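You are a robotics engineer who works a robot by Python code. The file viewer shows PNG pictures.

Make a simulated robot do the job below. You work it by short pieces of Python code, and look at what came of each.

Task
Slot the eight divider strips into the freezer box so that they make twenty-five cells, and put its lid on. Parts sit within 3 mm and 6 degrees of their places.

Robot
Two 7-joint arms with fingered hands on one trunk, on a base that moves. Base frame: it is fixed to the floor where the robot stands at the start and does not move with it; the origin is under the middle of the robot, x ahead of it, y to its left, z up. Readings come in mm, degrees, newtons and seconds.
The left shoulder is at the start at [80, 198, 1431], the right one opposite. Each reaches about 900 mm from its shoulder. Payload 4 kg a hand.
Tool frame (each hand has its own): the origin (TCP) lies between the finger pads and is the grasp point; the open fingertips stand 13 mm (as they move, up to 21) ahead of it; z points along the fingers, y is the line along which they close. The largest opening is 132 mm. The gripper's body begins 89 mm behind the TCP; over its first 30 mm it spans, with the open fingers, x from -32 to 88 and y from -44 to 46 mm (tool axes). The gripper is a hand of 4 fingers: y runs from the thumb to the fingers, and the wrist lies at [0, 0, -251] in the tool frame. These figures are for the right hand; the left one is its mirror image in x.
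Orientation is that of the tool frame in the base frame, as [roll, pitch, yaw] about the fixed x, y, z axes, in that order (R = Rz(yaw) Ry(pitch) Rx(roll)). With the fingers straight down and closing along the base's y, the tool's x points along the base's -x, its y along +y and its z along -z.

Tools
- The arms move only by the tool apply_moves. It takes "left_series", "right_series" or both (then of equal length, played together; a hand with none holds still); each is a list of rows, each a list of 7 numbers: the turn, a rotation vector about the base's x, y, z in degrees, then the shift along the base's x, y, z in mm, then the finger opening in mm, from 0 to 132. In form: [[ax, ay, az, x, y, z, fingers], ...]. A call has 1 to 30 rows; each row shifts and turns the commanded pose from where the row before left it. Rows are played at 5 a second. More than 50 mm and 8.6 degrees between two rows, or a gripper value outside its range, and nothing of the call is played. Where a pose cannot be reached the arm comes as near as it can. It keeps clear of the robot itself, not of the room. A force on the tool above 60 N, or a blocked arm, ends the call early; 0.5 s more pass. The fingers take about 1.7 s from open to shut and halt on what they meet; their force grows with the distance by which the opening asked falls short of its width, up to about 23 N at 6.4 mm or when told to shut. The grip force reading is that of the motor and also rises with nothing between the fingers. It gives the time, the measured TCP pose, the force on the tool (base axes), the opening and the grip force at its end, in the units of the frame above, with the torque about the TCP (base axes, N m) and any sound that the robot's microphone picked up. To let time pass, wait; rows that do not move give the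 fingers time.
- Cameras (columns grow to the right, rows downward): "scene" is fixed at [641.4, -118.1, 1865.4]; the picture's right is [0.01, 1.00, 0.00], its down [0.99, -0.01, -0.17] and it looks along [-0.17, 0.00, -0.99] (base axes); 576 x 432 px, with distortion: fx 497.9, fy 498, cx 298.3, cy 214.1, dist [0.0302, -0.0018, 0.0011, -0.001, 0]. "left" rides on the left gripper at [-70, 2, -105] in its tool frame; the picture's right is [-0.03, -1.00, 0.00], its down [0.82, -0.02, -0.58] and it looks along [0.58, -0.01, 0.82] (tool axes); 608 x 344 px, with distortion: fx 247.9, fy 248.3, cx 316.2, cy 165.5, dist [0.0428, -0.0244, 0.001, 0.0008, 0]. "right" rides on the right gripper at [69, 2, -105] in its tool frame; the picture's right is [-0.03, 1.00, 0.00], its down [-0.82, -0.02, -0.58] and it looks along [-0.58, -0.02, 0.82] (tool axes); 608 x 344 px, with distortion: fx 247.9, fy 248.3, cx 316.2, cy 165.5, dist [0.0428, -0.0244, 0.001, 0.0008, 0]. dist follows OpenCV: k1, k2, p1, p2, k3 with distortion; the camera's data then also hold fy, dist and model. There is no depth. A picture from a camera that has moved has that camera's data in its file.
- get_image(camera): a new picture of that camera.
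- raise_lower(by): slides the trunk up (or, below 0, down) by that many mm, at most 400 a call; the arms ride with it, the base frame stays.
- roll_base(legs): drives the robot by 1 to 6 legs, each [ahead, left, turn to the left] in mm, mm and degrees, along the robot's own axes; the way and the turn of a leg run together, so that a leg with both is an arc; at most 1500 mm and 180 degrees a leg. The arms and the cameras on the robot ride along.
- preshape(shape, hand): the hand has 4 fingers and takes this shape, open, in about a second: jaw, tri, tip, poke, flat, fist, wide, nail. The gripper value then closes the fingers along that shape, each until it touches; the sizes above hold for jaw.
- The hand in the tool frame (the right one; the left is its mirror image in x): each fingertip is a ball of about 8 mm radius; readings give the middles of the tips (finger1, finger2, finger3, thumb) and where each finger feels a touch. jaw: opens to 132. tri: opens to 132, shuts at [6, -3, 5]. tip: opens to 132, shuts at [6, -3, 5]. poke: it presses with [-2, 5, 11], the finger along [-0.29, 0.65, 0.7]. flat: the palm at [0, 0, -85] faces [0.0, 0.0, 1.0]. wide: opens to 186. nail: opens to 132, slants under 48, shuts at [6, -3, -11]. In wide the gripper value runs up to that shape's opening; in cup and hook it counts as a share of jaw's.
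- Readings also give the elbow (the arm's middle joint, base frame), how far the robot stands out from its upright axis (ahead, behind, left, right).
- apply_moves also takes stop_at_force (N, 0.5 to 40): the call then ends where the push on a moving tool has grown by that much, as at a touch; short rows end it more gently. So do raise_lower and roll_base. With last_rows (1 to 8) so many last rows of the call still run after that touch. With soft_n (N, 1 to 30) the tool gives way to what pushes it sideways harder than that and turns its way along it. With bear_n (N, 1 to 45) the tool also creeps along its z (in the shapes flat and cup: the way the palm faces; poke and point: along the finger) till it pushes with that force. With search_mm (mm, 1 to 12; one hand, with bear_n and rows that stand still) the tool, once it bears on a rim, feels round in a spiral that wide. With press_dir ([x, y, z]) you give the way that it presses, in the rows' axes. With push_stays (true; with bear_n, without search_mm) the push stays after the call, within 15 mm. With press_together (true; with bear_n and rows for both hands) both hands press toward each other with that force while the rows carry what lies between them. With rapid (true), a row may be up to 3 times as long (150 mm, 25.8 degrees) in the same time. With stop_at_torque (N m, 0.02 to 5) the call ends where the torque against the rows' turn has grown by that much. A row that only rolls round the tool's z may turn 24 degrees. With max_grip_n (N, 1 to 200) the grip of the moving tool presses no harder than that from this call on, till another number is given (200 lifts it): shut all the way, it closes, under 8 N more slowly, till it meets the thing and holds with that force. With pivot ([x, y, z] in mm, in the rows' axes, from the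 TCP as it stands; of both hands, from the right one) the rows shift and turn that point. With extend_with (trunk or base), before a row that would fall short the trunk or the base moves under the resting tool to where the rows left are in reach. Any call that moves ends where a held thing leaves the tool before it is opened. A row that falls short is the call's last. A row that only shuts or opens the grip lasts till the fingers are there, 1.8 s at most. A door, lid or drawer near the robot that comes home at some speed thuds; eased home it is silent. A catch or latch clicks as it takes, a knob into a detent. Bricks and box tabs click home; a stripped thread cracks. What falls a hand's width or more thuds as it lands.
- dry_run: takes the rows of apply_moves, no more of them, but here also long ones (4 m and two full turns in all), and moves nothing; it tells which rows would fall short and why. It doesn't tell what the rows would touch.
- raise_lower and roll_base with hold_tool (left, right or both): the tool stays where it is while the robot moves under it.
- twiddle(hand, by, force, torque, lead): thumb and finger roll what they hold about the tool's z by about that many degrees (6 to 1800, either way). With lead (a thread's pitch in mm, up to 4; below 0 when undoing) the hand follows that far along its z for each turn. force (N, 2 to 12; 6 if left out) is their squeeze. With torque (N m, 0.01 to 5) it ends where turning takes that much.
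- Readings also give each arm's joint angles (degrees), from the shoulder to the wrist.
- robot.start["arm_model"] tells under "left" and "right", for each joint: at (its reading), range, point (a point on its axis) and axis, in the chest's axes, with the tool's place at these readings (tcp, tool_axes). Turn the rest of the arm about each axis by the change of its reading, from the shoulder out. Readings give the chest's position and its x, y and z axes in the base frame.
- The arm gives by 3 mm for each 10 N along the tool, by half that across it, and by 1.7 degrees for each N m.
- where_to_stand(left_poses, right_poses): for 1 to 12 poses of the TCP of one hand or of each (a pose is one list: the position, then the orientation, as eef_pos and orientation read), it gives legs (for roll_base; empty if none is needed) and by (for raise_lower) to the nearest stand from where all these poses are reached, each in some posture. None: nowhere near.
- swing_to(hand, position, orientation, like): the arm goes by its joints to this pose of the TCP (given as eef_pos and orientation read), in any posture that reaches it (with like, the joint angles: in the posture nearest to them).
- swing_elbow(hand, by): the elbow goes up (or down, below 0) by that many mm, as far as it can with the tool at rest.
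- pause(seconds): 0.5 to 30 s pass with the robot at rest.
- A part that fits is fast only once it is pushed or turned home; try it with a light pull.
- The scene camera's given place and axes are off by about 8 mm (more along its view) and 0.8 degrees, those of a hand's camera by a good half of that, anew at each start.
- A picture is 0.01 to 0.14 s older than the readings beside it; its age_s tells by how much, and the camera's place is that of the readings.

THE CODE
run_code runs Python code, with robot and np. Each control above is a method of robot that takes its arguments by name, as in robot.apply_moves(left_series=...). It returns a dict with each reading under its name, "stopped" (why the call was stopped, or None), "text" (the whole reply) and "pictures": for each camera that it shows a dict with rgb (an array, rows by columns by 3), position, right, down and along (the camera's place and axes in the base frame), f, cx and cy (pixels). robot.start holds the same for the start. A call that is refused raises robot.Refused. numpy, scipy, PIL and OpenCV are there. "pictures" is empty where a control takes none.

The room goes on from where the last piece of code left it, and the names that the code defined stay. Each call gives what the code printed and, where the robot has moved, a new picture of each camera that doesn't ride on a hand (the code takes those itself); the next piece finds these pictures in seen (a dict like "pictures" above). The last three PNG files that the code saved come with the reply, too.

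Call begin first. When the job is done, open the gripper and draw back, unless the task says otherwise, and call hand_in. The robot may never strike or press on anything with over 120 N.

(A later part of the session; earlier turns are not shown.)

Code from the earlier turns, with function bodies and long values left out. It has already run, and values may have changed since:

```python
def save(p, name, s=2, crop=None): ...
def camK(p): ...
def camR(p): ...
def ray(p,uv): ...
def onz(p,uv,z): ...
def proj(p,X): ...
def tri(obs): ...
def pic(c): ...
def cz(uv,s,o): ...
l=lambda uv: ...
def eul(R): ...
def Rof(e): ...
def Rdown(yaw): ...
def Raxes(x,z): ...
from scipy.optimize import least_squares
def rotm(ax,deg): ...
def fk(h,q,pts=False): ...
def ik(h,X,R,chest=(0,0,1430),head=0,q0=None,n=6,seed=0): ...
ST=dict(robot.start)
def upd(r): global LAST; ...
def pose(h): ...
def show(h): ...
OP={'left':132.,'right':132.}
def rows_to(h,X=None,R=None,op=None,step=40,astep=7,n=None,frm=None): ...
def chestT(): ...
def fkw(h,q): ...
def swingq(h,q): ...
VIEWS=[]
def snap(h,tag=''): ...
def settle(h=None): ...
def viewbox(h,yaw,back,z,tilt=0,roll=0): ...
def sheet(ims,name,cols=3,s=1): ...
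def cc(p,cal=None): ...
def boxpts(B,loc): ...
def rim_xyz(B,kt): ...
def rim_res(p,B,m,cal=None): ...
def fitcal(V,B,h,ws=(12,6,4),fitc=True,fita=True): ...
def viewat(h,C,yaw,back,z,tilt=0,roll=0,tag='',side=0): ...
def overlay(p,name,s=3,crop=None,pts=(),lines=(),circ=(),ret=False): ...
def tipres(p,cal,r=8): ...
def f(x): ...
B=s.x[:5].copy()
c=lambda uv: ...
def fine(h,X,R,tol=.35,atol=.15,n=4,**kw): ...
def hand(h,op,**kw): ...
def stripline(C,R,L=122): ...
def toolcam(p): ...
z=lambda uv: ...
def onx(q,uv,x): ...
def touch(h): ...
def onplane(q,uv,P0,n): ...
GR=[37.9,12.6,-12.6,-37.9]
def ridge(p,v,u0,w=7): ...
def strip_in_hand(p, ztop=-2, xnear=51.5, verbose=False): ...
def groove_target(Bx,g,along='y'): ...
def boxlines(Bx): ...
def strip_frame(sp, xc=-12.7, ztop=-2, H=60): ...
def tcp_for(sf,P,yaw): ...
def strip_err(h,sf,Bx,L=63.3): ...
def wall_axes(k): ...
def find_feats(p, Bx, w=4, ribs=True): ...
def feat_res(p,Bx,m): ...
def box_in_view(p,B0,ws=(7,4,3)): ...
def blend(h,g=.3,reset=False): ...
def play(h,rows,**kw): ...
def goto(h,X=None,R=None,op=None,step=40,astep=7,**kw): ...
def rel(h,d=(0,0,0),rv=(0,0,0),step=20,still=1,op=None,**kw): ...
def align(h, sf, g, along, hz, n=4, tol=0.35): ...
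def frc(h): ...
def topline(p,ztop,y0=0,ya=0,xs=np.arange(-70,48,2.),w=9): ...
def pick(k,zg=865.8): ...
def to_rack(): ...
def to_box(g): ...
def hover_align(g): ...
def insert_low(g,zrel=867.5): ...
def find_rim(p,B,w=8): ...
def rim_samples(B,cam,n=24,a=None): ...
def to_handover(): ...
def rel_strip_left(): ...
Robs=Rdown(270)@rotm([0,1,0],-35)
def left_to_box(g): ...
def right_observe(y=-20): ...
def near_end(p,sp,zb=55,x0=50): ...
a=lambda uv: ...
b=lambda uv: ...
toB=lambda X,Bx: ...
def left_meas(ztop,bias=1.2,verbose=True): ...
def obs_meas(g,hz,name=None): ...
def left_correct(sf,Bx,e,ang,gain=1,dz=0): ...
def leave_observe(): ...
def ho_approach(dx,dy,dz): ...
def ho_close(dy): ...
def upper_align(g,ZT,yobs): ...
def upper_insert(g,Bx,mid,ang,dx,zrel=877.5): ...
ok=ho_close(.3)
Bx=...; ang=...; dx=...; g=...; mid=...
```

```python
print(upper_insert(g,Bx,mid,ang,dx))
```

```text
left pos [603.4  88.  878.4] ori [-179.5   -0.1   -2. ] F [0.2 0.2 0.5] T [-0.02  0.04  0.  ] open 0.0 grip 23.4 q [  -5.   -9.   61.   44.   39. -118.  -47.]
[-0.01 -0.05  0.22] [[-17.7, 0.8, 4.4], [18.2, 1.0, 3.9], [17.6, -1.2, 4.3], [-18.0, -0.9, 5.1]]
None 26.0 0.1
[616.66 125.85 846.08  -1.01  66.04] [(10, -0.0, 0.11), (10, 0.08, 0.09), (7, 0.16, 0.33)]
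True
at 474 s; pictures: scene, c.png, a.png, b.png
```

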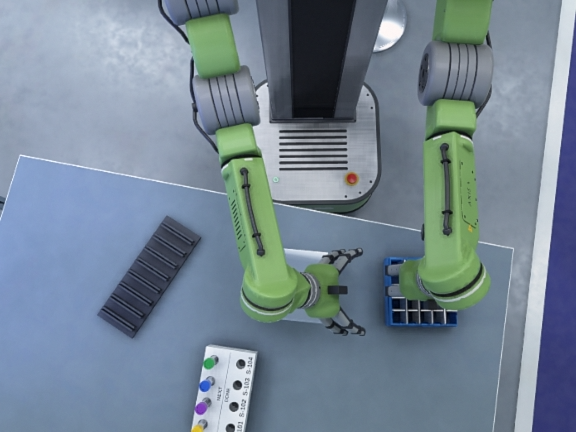

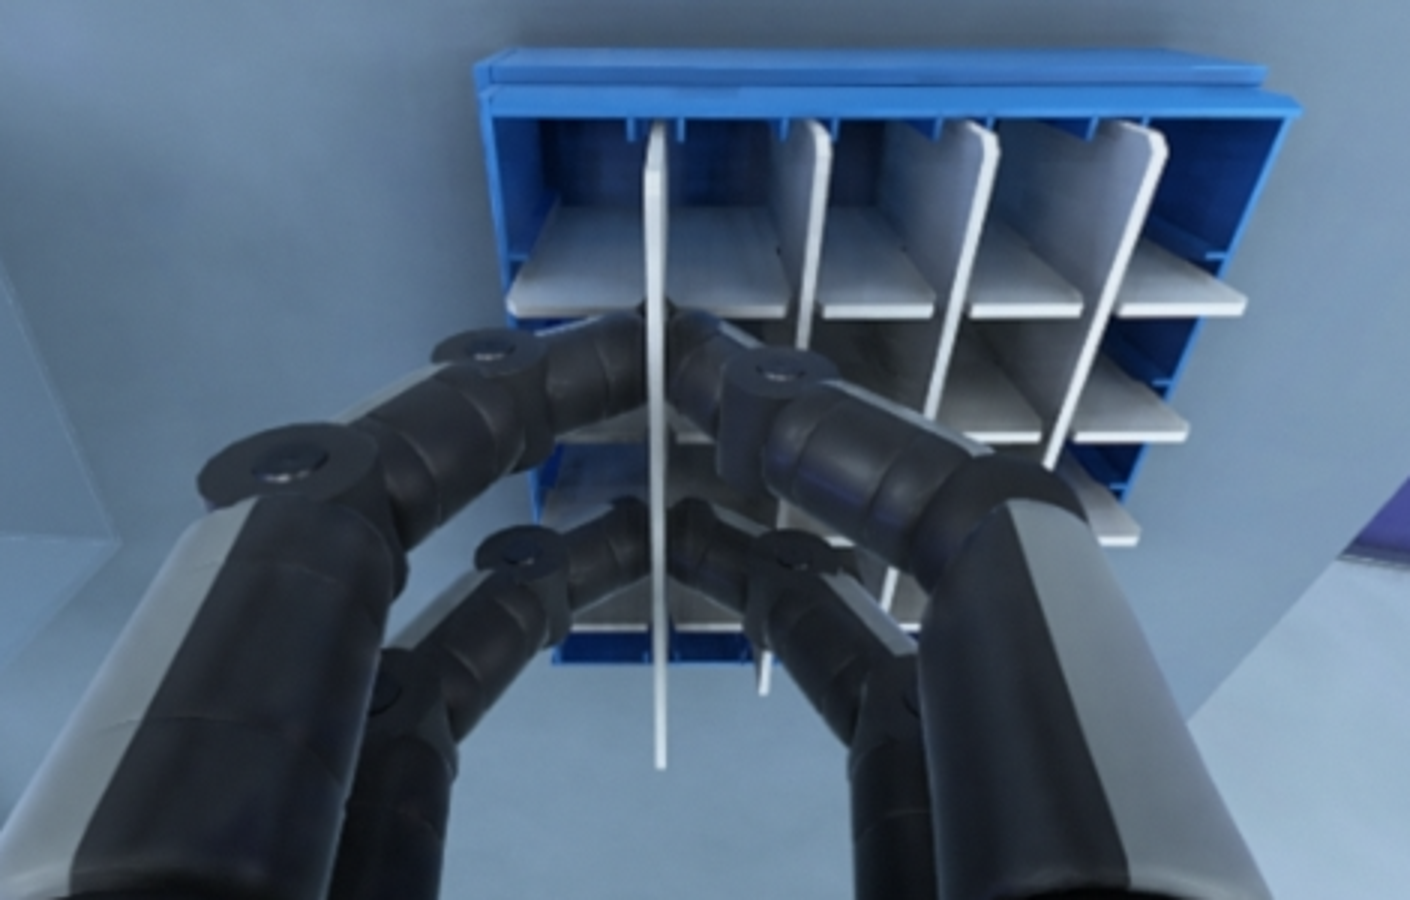

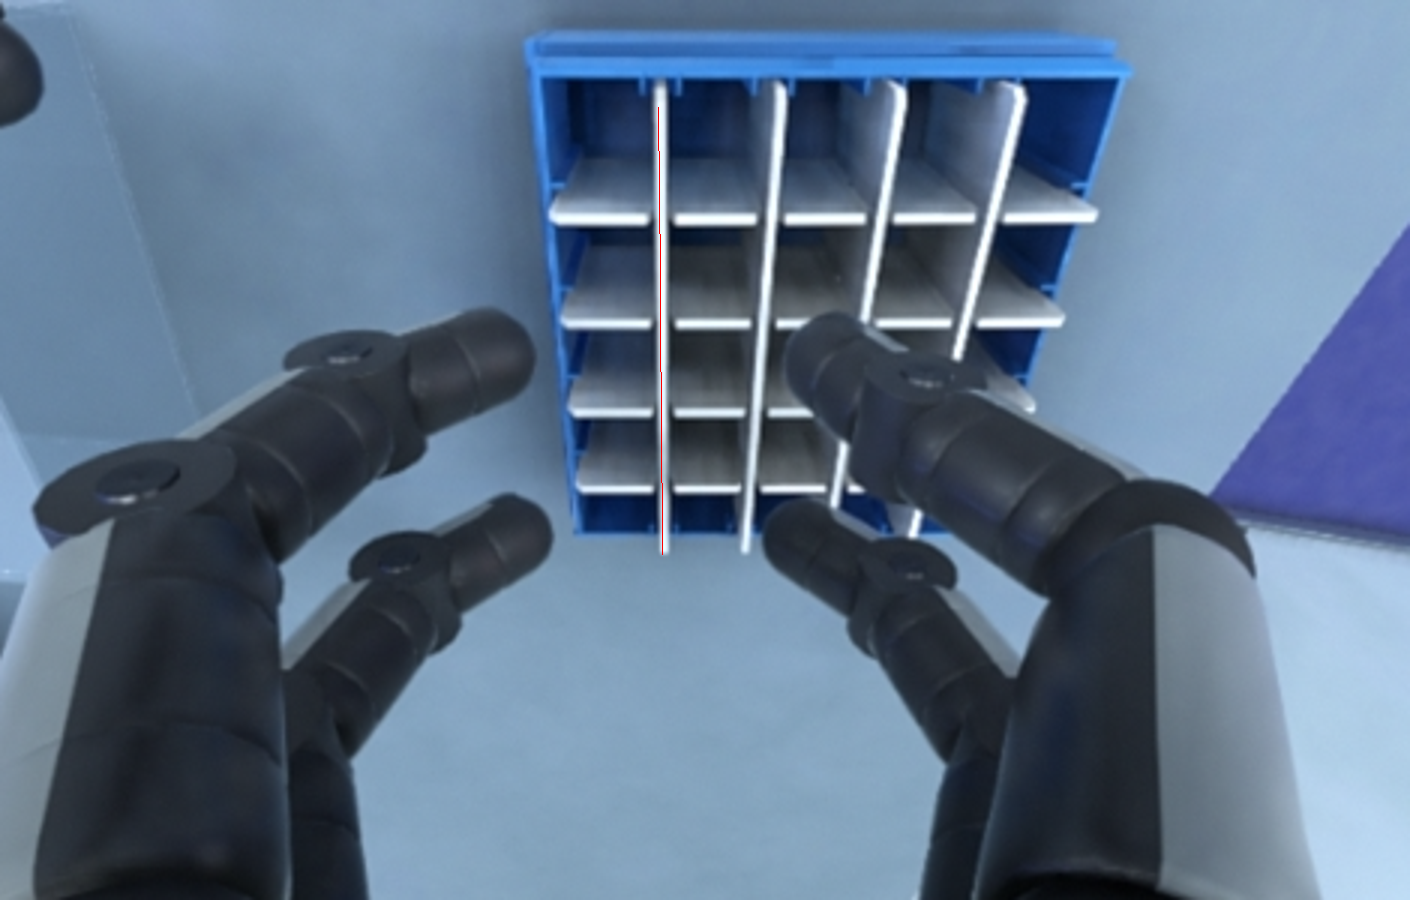

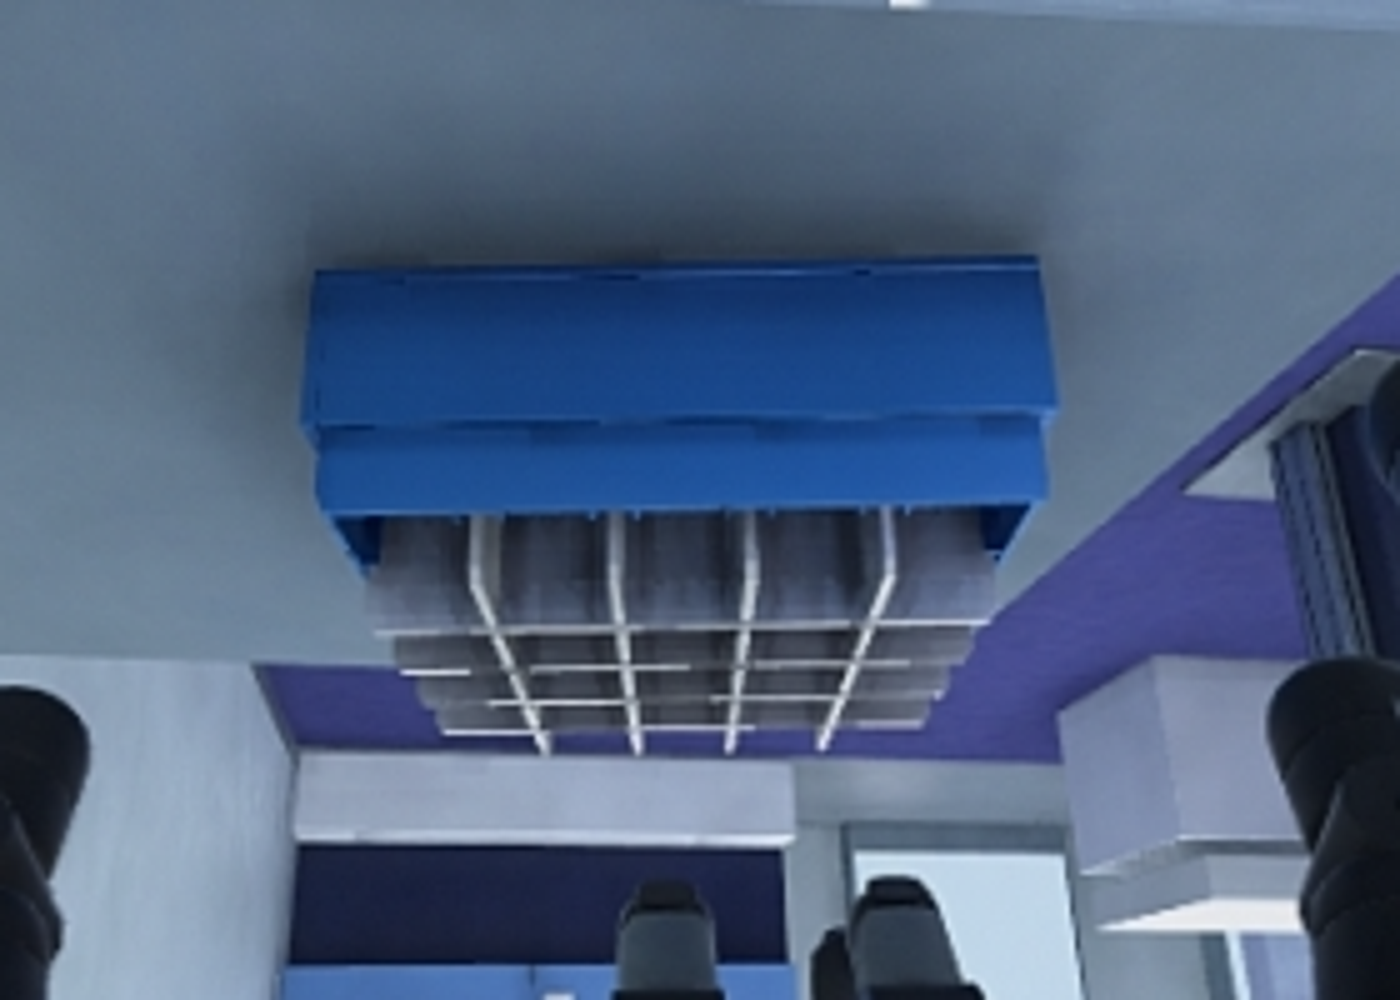

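```python
po=[v for v in VIEWS if v['tag']=='obs'][0];Br,_=box_in_view(po,B);q=cc(po);n_=rotm([0,0,1],Br[3])@[0,1,0]
b=lambda uv:cz(uv,5,(180,40))
for yy,us in((-70,[(233,87),(1128,72),(211,266),(1159,247)]),(-67.5,[(232,283),(1137,266),(229,355),(1145,360)]),(-66,[(238,373),(1138,368)])):
    print(yy,[toB(onplane(q,b(u),boxpts(Br,[0,yy,0])[0],n_),Br)[0] for u in us])
goto('left',(600,200,990),Rdown(0),op=132)
goto('right',(617,-100,980),Robs,step=25)
LC=np.array([602,-135,850.])
goto('right',(610,-200,960),Rdown(265))
ims=[];VL=[]
for yaw,back,zz,t in[(265,40,930,0),(265,110,900,-20),(220,50,930,0),(175,45,930,0)]:
    p=viewat('right',LC,yaw,back,zz,t,0,'lid');VL.append(p);show('right')
    if ST['stopped']:break
save(VL[0],'a.png',3.5,(110,0,520,280));save(VL[1],'b.png',3.5,(110,0,520,280));save(VL[3],'c.png',3.5,(110,0,520,280))
```

```text
-70 [array([ 69.9 , -70.  , -49.83]), array([-70.13, -70.  , -50.42]), array([ 69.9 , -70.  , -16.72]), array([-70.07, -70.  , -17.51])]
-67.5 [array([ 67.57, -67.5 , -15.56]), array([-67.49, -67.5 , -16.08]), array([ 66.79, -67.5 ,  -3.18]), array([-66.29, -67.5 ,   0.18])]
-66 [array([ 65.79, -66.  ,  -1.1 ]), array([-65.75, -66.  ,   0.56])]
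right pos [ 596.6 -174.4  931.7] ori [-179.8   -0.1  -94.6] F [-0.3 -1.3  0.7] T [-0.03 -0.03  0.03] open 131.8 grip 0.0 q [ -12.   -6.   57.   56.   51. -136. -112.]
right pos [ 592.3 -245.8  899.3] ori [-179.7   20.3  -94.8] F [-0.3  0.3  0.5] T [ 0.02 -0.01 -0.01] open 131.8 grip 0.1 q [   9.   -9.   52.   59.   66. -128. -134.]
right pos [ 564.5 -166.5  930.7] ori [ 179.7    0.  -140. ] F [-0.7  0.1 -0.2] T [-0.01  0.   -0.02] open 131.8 grip 0.1 q [ -14.  -17.   69.   53.   49. -133.  -67.]
right pos [ 557.8 -130.4  930.8] ori [-179.9    0.   175.3] F [ 0.2 -0.2 -0.3] T [-0.01 -0.03 -0.03] open 131.8 grip 0.1 q [ -20.  -19.   75.   46.   46. -128.  -20.]
at 487 s; pictures: scene, a.png, b.png, c.png
```

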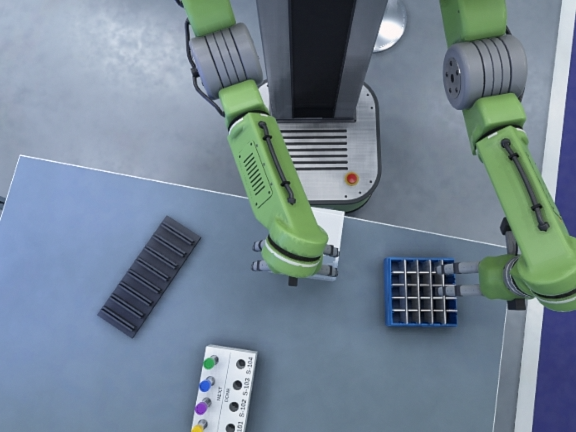

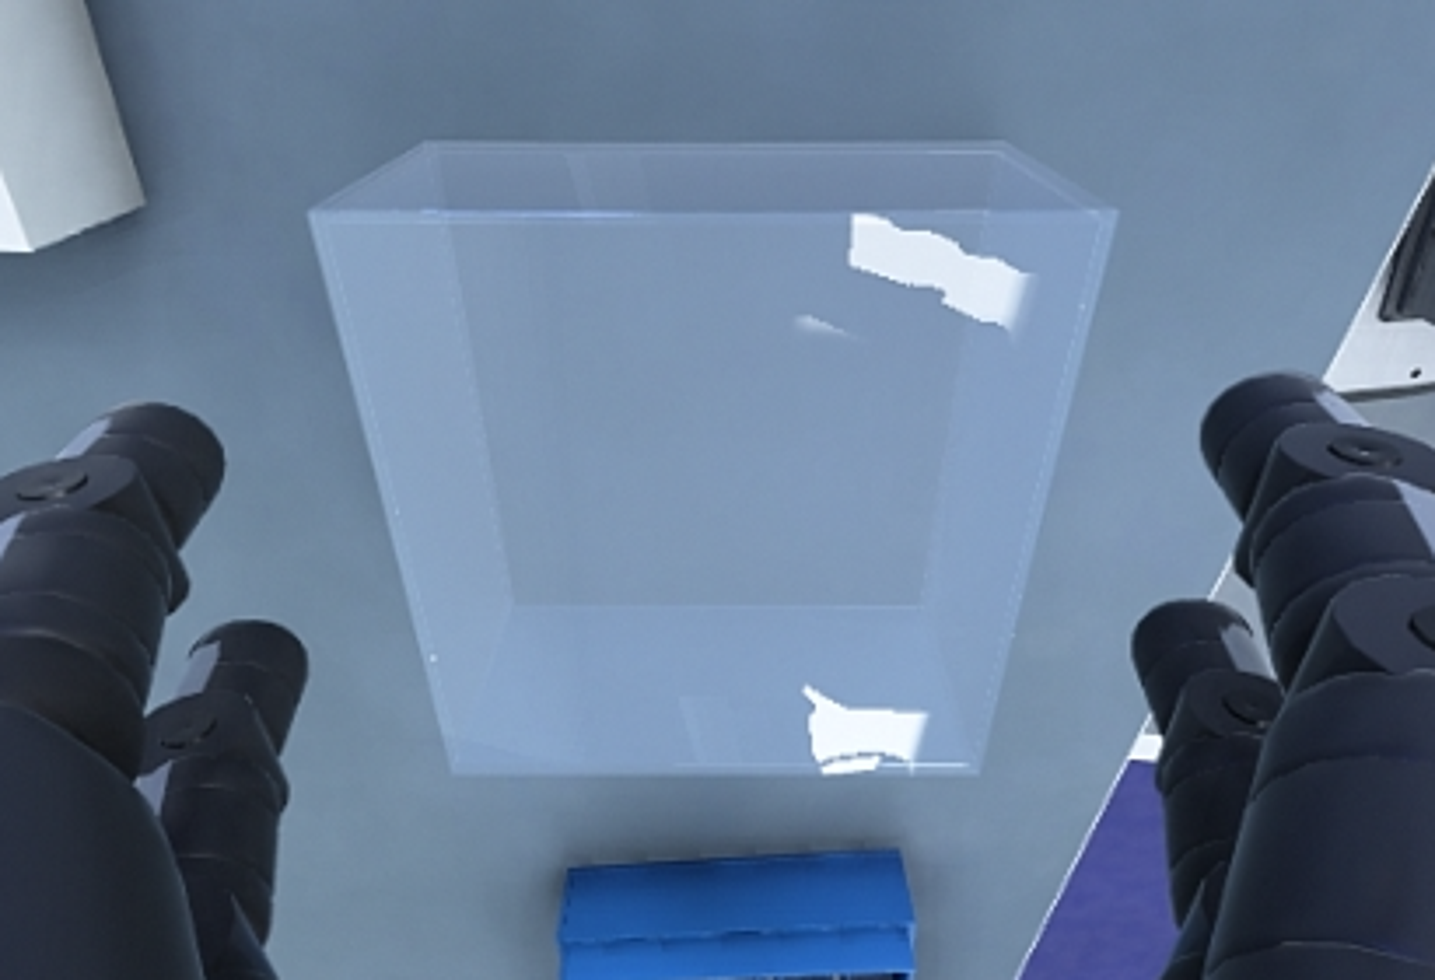

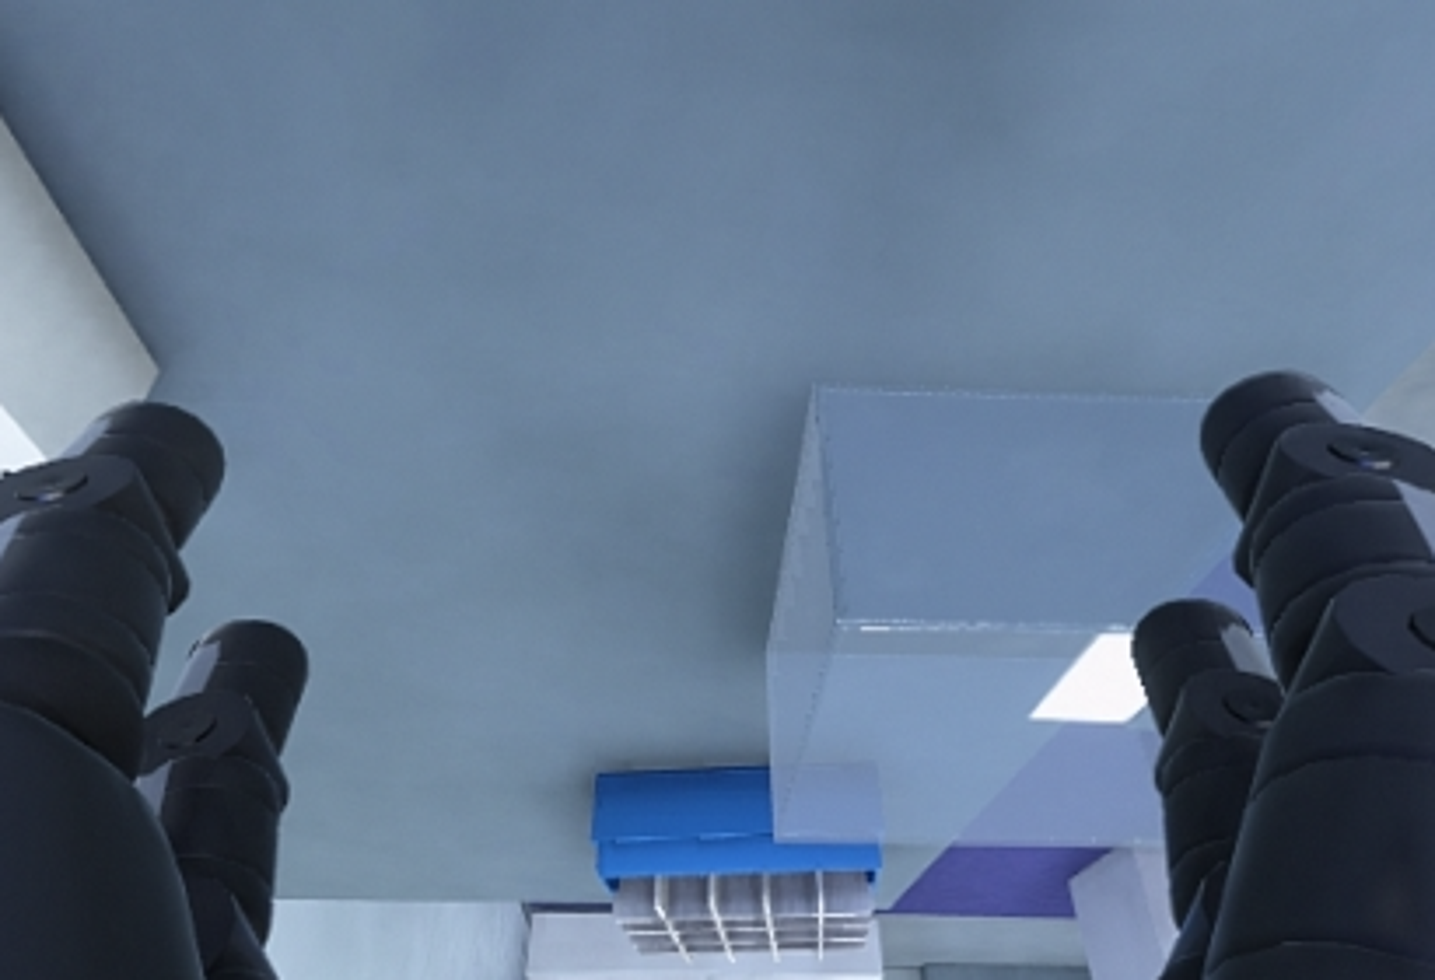

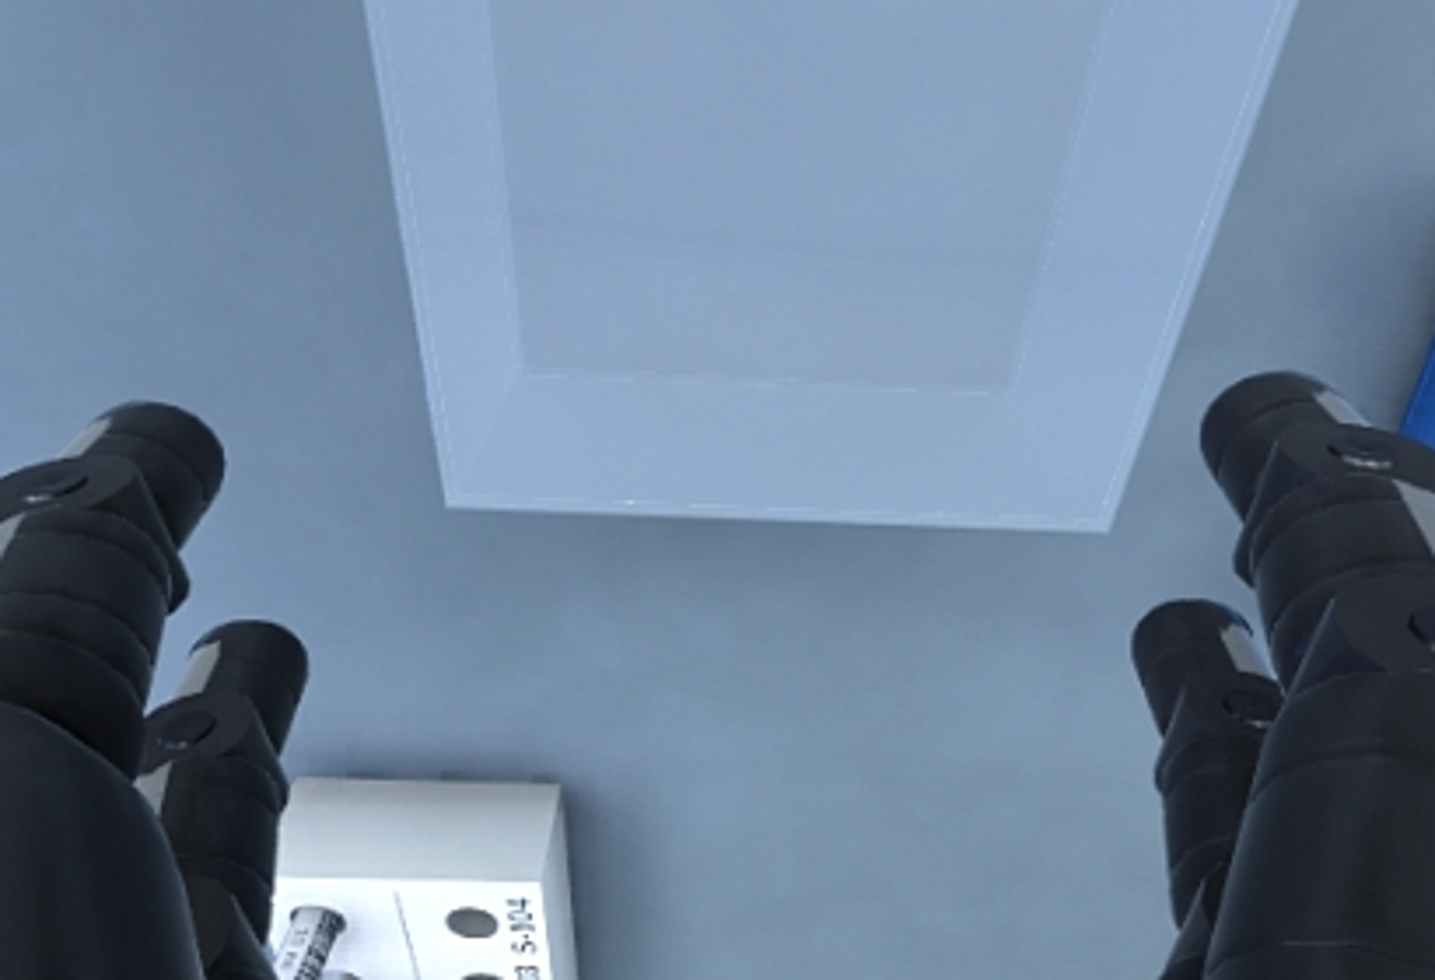

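```python
a=lambda uv:cz(uv,3.5,(110,0))
q0=cc(VL[0]);print(q0['position'])
bot=onz(q0,[a(u) for u in[(425,141),(1005,141),(922,605),(512,605)]],799);print(bot,np.linalg.norm(bot-np.roll(bot,1,0),axis=1))
for zz in(860,865,870,875,880,885):
    t=onz(q0,[a(u) for u in[(307,210),(1119,209),(979,774),(452,774)]],zz);print(zz,t.mean(0),np.linalg.norm(t-np.roll(t,1,0),axis=1))
q3=cc(VL[3]);print(onz(q3,[a(u) for u in[(520,368),(1013,388)]],799))
for zz in(865,870,875,880):print(zz,onz(q3,[a(u) for u in[(446,506),(1110,533)]],zz))
q1=cc(VL[1]);print(onz(q1,[a(u) for u in[(814,385),(768,650)]],799))
save(pic('scene'),'a.png',6,(220,170,400,340));save(VL[2],'b.png',2.5)
```

```text
[ 588.24 -244.83 1033.72]
[[ 662.69 -218.77  799.  ]
 [ 523.31 -203.74  799.  ]
 [ 539.51  -65.36  799.  ]
 [ 676.13  -80.28  799.  ]] [139.13 140.19 139.32 137.43]
860 [ 601.57 -133.24  860.  ] [151.19 151.23 151.68 150.94]
865 [ 601.18 -136.45  865.  ] [146.84 146.88 147.32 146.6 ]
870 [ 600.8  -139.66  870.  ] [142.49 142.53 142.95 142.26]
875 [ 600.42 -142.88  875.  ] [138.13 138.17 138.59 137.91]
880 [ 600.03 -146.09  880.  ] [133.78 133.82 134.22 133.57]
885 [ 599.65 -149.3   885.  ] [129.43 129.47 129.85 129.22]
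[[ 569.9  -186.69  799.  ]
 [ 591.22  -51.15  799.  ]]
865 [[ 575.13 -191.69  865.  ]
 [ 598.47  -47.46  865.  ]]
870 [[ 572.47 -189.57  870.  ]
 [ 595.11  -49.72  870.  ]]
875 [[ 569.82 -187.45  875.  ]
 [ 591.75  -51.97  875.  ]]
880 [[ 567.17 -185.33  880.  ]
 [ 588.39  -54.22  880.  ]]
[[ 571.65 -189.68  799.  ]
 [ 592.49  -55.46  799.  ]]
at 487 s; pictures: a.png, b.png
```

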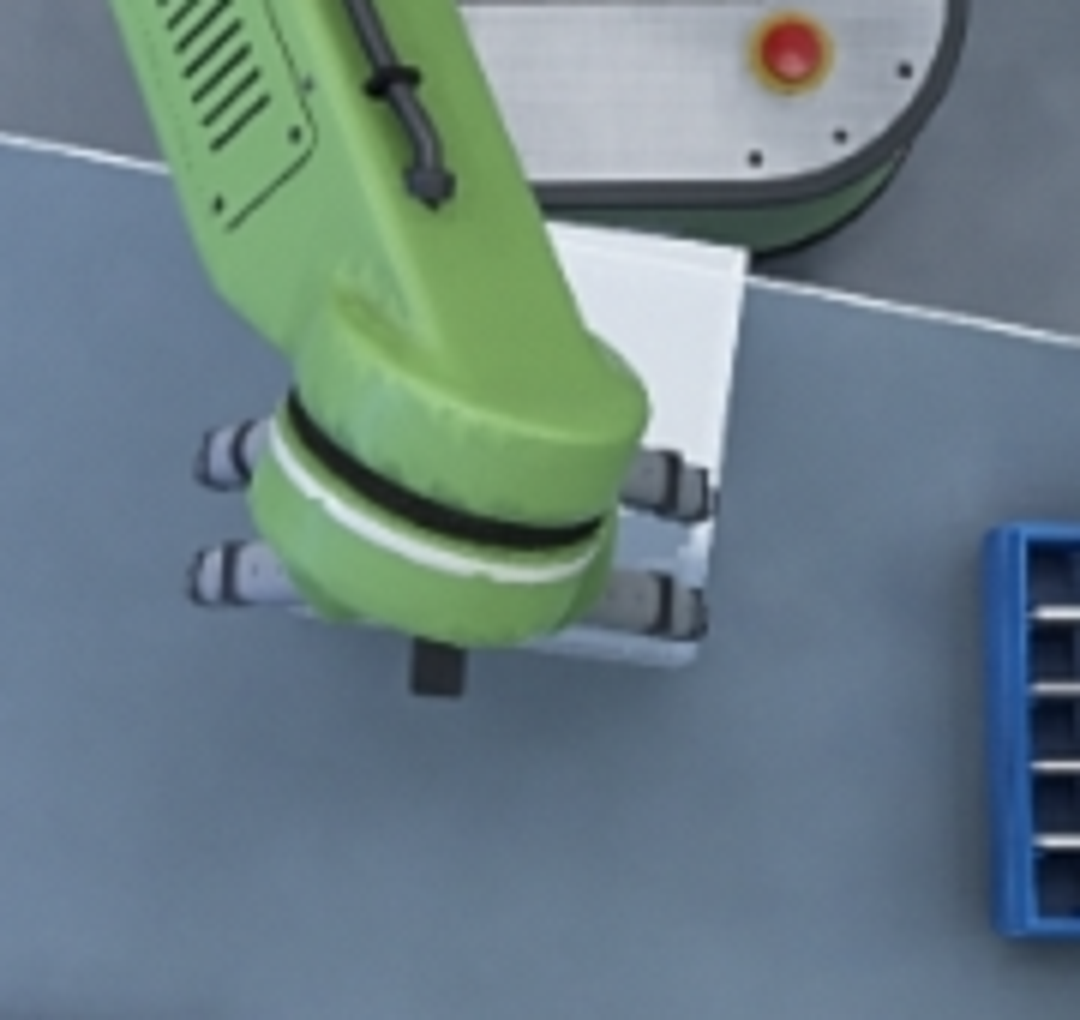

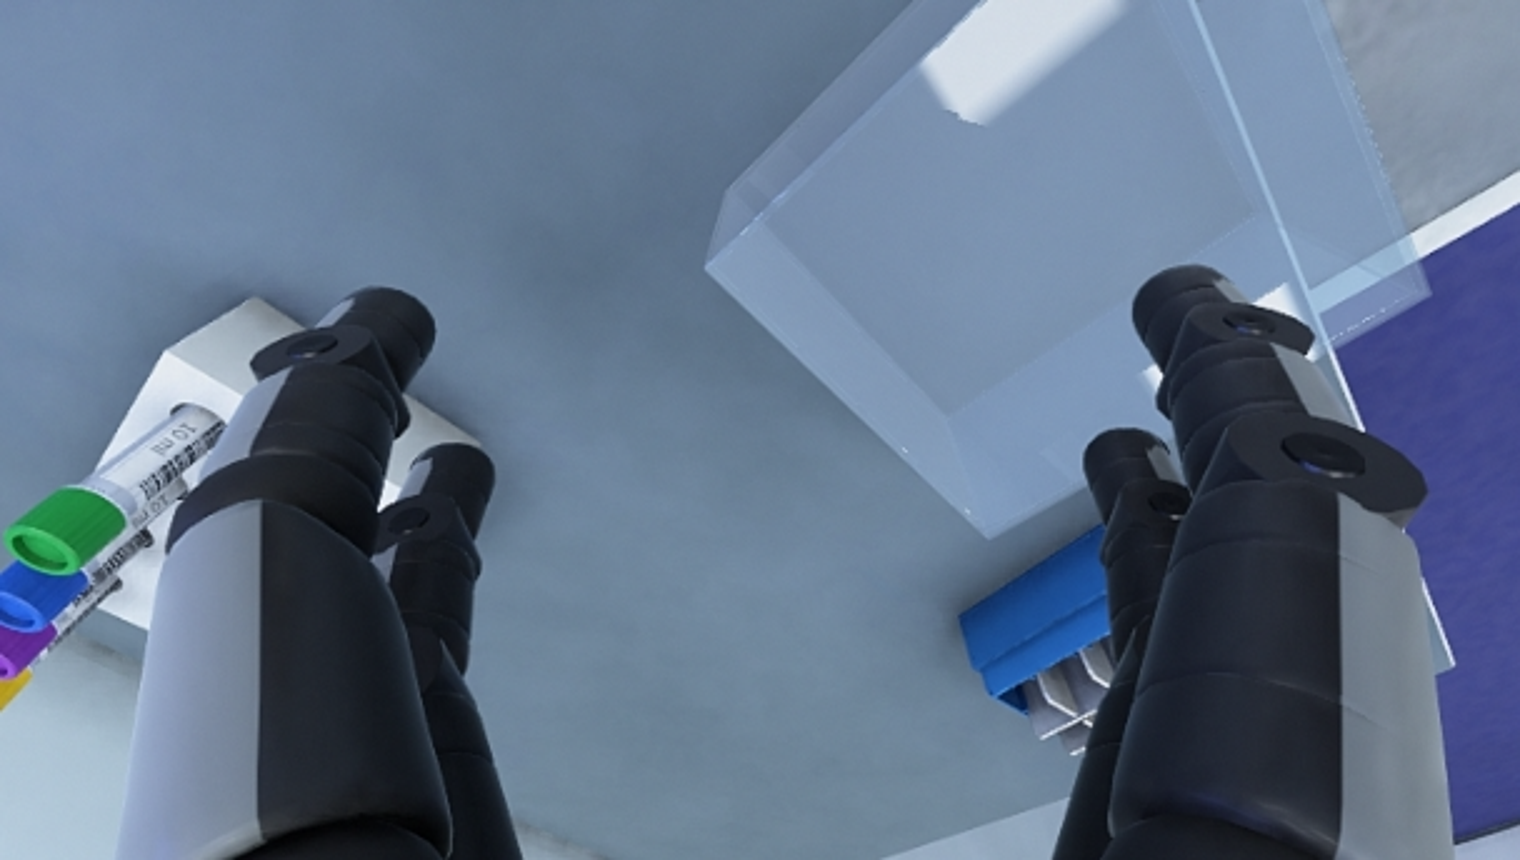

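```python
rel('right',(0,0,65),step=20,still=0)
goto('right',(600,-380,1000),Rdown(215));show('right')
upd(robot.preshape(shape='wide',hand='left'));print(ST['left_opening'],ST['left_fingertips']);OP['left']=186
LC=np.array([512,-109,874.]);LY=-8.9
goto('left',(560,50,1000),Rdown(LY))
goto('left',LC+Rdown(LY)[:,0]*-25+[0,0,85],Rdown(LY));rel('left',still=1);show('left')
p=snap('left','lid')
def lidlines(C,yaw,a_=70,H=75):
    Lx=np.r_[C,yaw,a_];sq=lambda zz:boxpts(Lx,[[a_,a_,zz],[a_,-a_,zz],[-a_,-a_,zz],[-a_,a_,zz],[a_,a_,zz]])
    return [sq(0),sq(-H)]
overlay(p,'a.png',2.6,lines=lidlines(LC,LY));save(p,'b.png',4,(130,0,500,250))
```

```text
right pos [ 600.6 -380.7  999.4] ori [ 179.9    0.2 -145.1] F [-0.8 -0.6 -0.3] T [-0.03 -0.01 -0.01] open 131.8 grip 0.0 q [  15.   -6.   71.   47.   60. -147.  -80.]
185.8 [[-19.0, 101.9, -12.2], [18.4, 102.5, -11.8], [17.7, -100.4, -11.8], [-17.5, -101.2, -13.9]]
left pos [ 486.8 -106.4  959.3] ori [179.9   0.   -8.6] F [ 0.2  0.5 -0.2] T [ 0.   -0.01 -0.02] open 185.7 grip 0.1 q [ -36.  -27.   86.   45.   48. -132.  -14.]
at 496 s; pictures: scene, a.png, b.png
```

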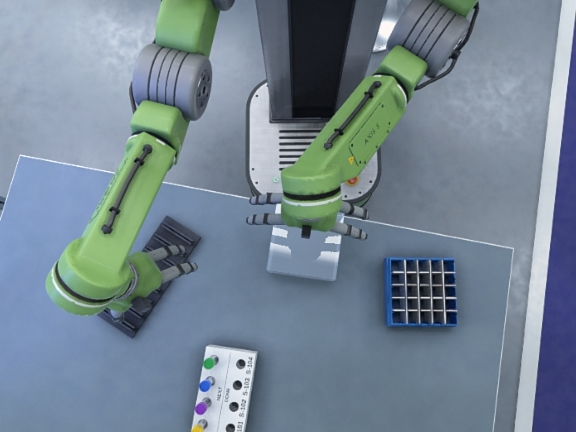

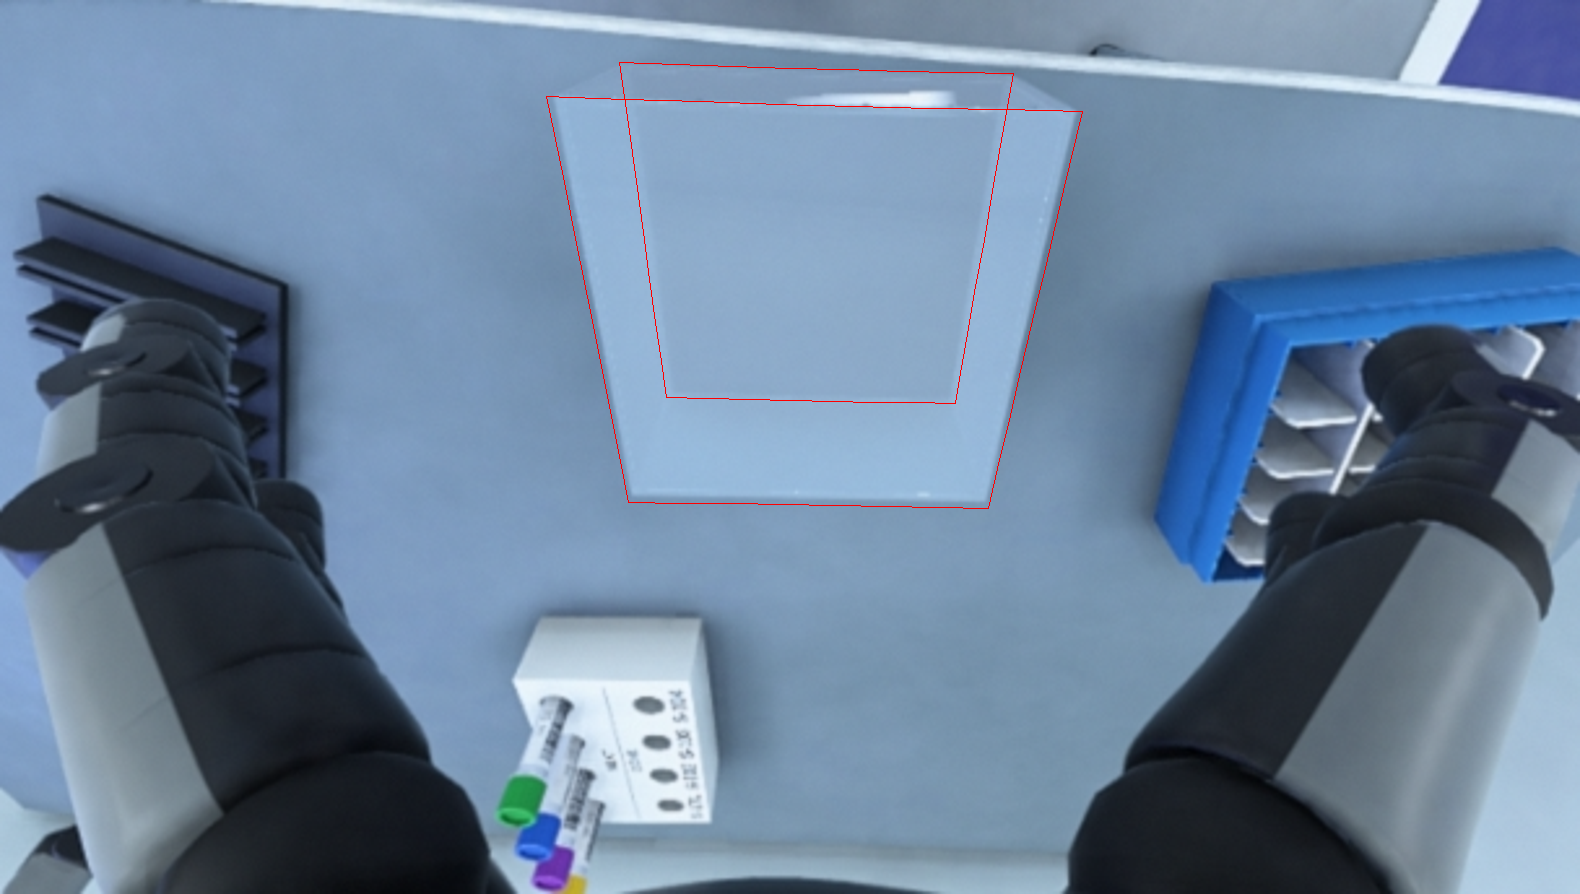

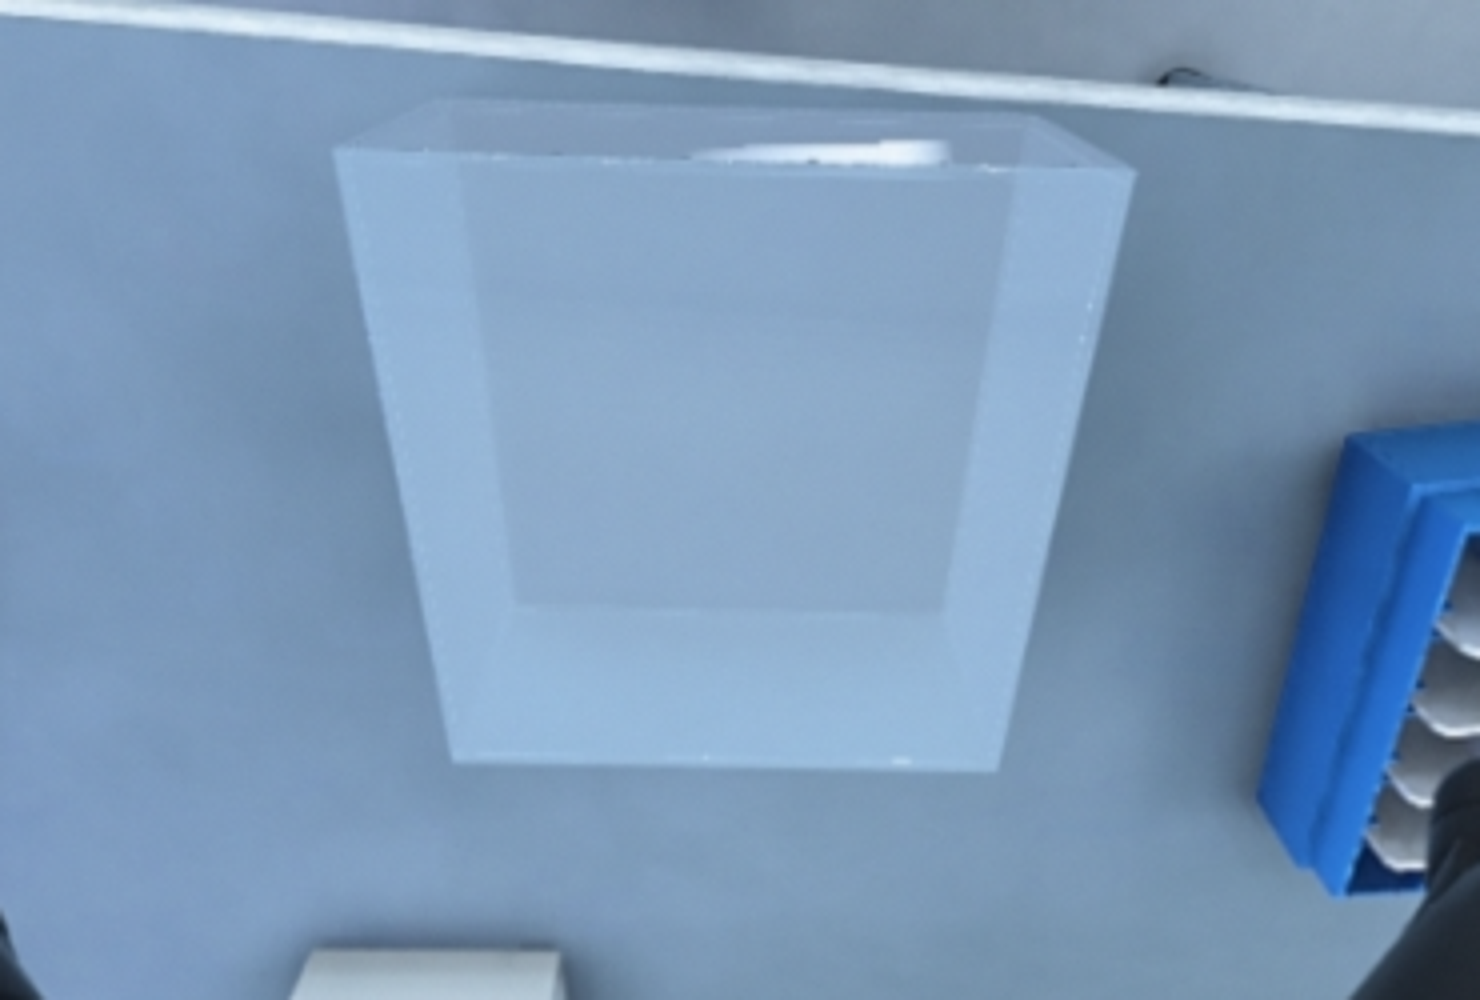

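```python
a=lambda uv:cz(uv,4,(130,0));q=cc(p)
obsu=np.array([a(u) for u in[(334,149),(1137,171),(997,772),(453,763),(435,98),(1040,115)]])
def lidloc(a_,H):return np.array([[-a_,-a_,0],[-a_,a_,0],[a_,a_,0],[a_,-a_,0],[-a_,-a_,-H],[-a_,a_,-H]])
s=least_squares(lambda x:(proj(q,boxpts(np.r_[x[:4],70],lidloc(69.8,x[4])))-obsu).ravel(),np.r_[LC,LY,75]);print(s.x,s.fun)
LC=s.x[:3].copy();LY=s.x[3]
for o in(160,140):
    play('left',[[0]*6+[o]]*2);print(ST['left_opening'],ST['left_fingertips'])
p=snap('left','wide');save(p,'a.png',2.6)
play('left',[[0]*6+[165]]*2)
```

```text
[ 512.36 -108.79  869.77   -8.92   70.84] [-0.25 -0.13  0.13 -0.08  0.17 -0.09 -0.05 -0.18  0.16  0.24 -0.12  0.29]
157.8 [[-17.9, 88.8, -3.2], [18.8, 88.4, -3.2], [18.0, -87.7, -3.5], [-18.3, -87.8, -4.4]]
134.6 [[-17.9, 77.3, 3.8], [17.7, 77.3, 2.8], [18.1, -77.6, 3.1], [-17.9, -77.8, 2.6]]
at 500 s; pictures: scene, a.png
```

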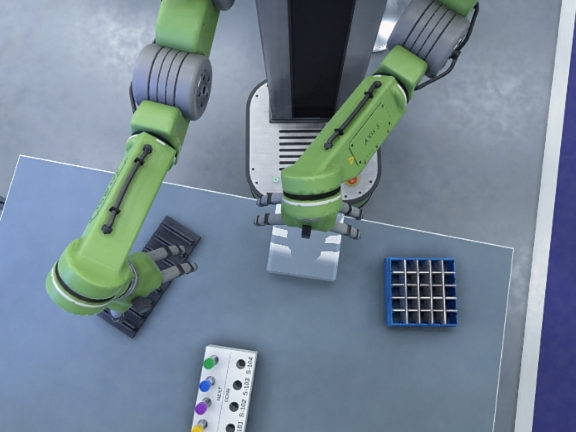

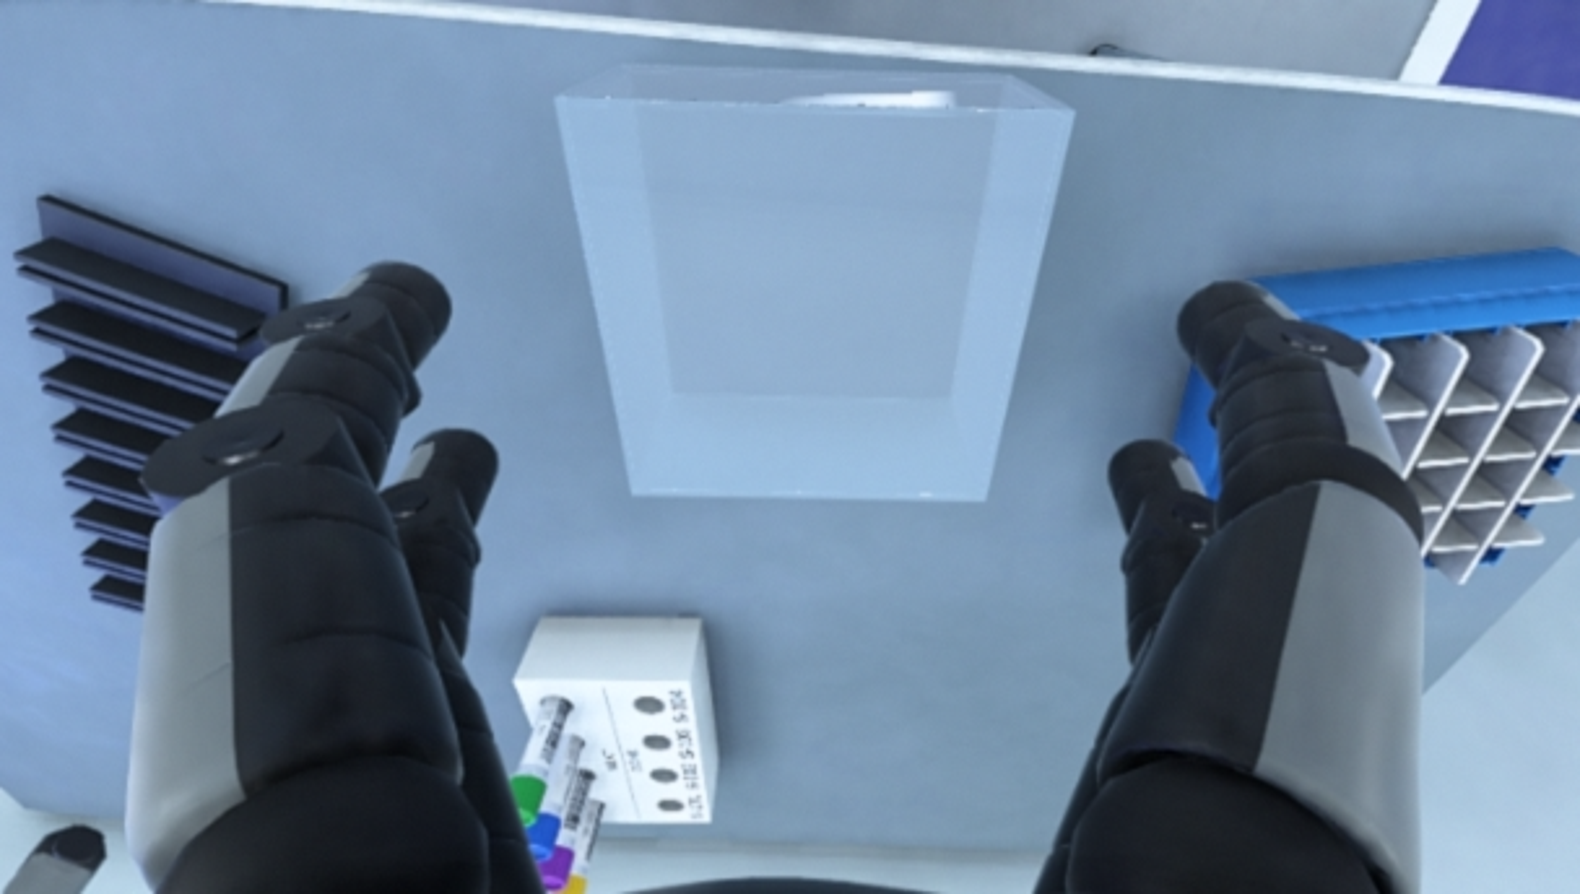

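```python
Rg=Rdown(LY);X=LC-Rg[:,0]*10;X[2]=865
goto('left',X+[0,0,35],Rg,step=15)
goto('left',X,Rg,step=4,stop_at_force=2);rel('left',still=1);show('left');print(touch('left'),ST['left_fingertips'])
p=snap('left','lid');save(p,'a.png',2.6)
```

```text
left pos [ 503.8 -107.9  865. ] ori [-179.9    0.2   -9. ] F [-0.7 -0.2 -0.2] T [ 0.   -0.02  0.03] open 164.1 grip 0.0 q [ -35.  -18.   68.   43.   38. -115.  -26.]
None [[-18.3, 89.5, -5.0], [18.4, 90.5, -5.8], [17.5, -91.1, -5.8], [-18.0, -89.5, -5.8]]
at 504 s; pictures: scene, a.png
```

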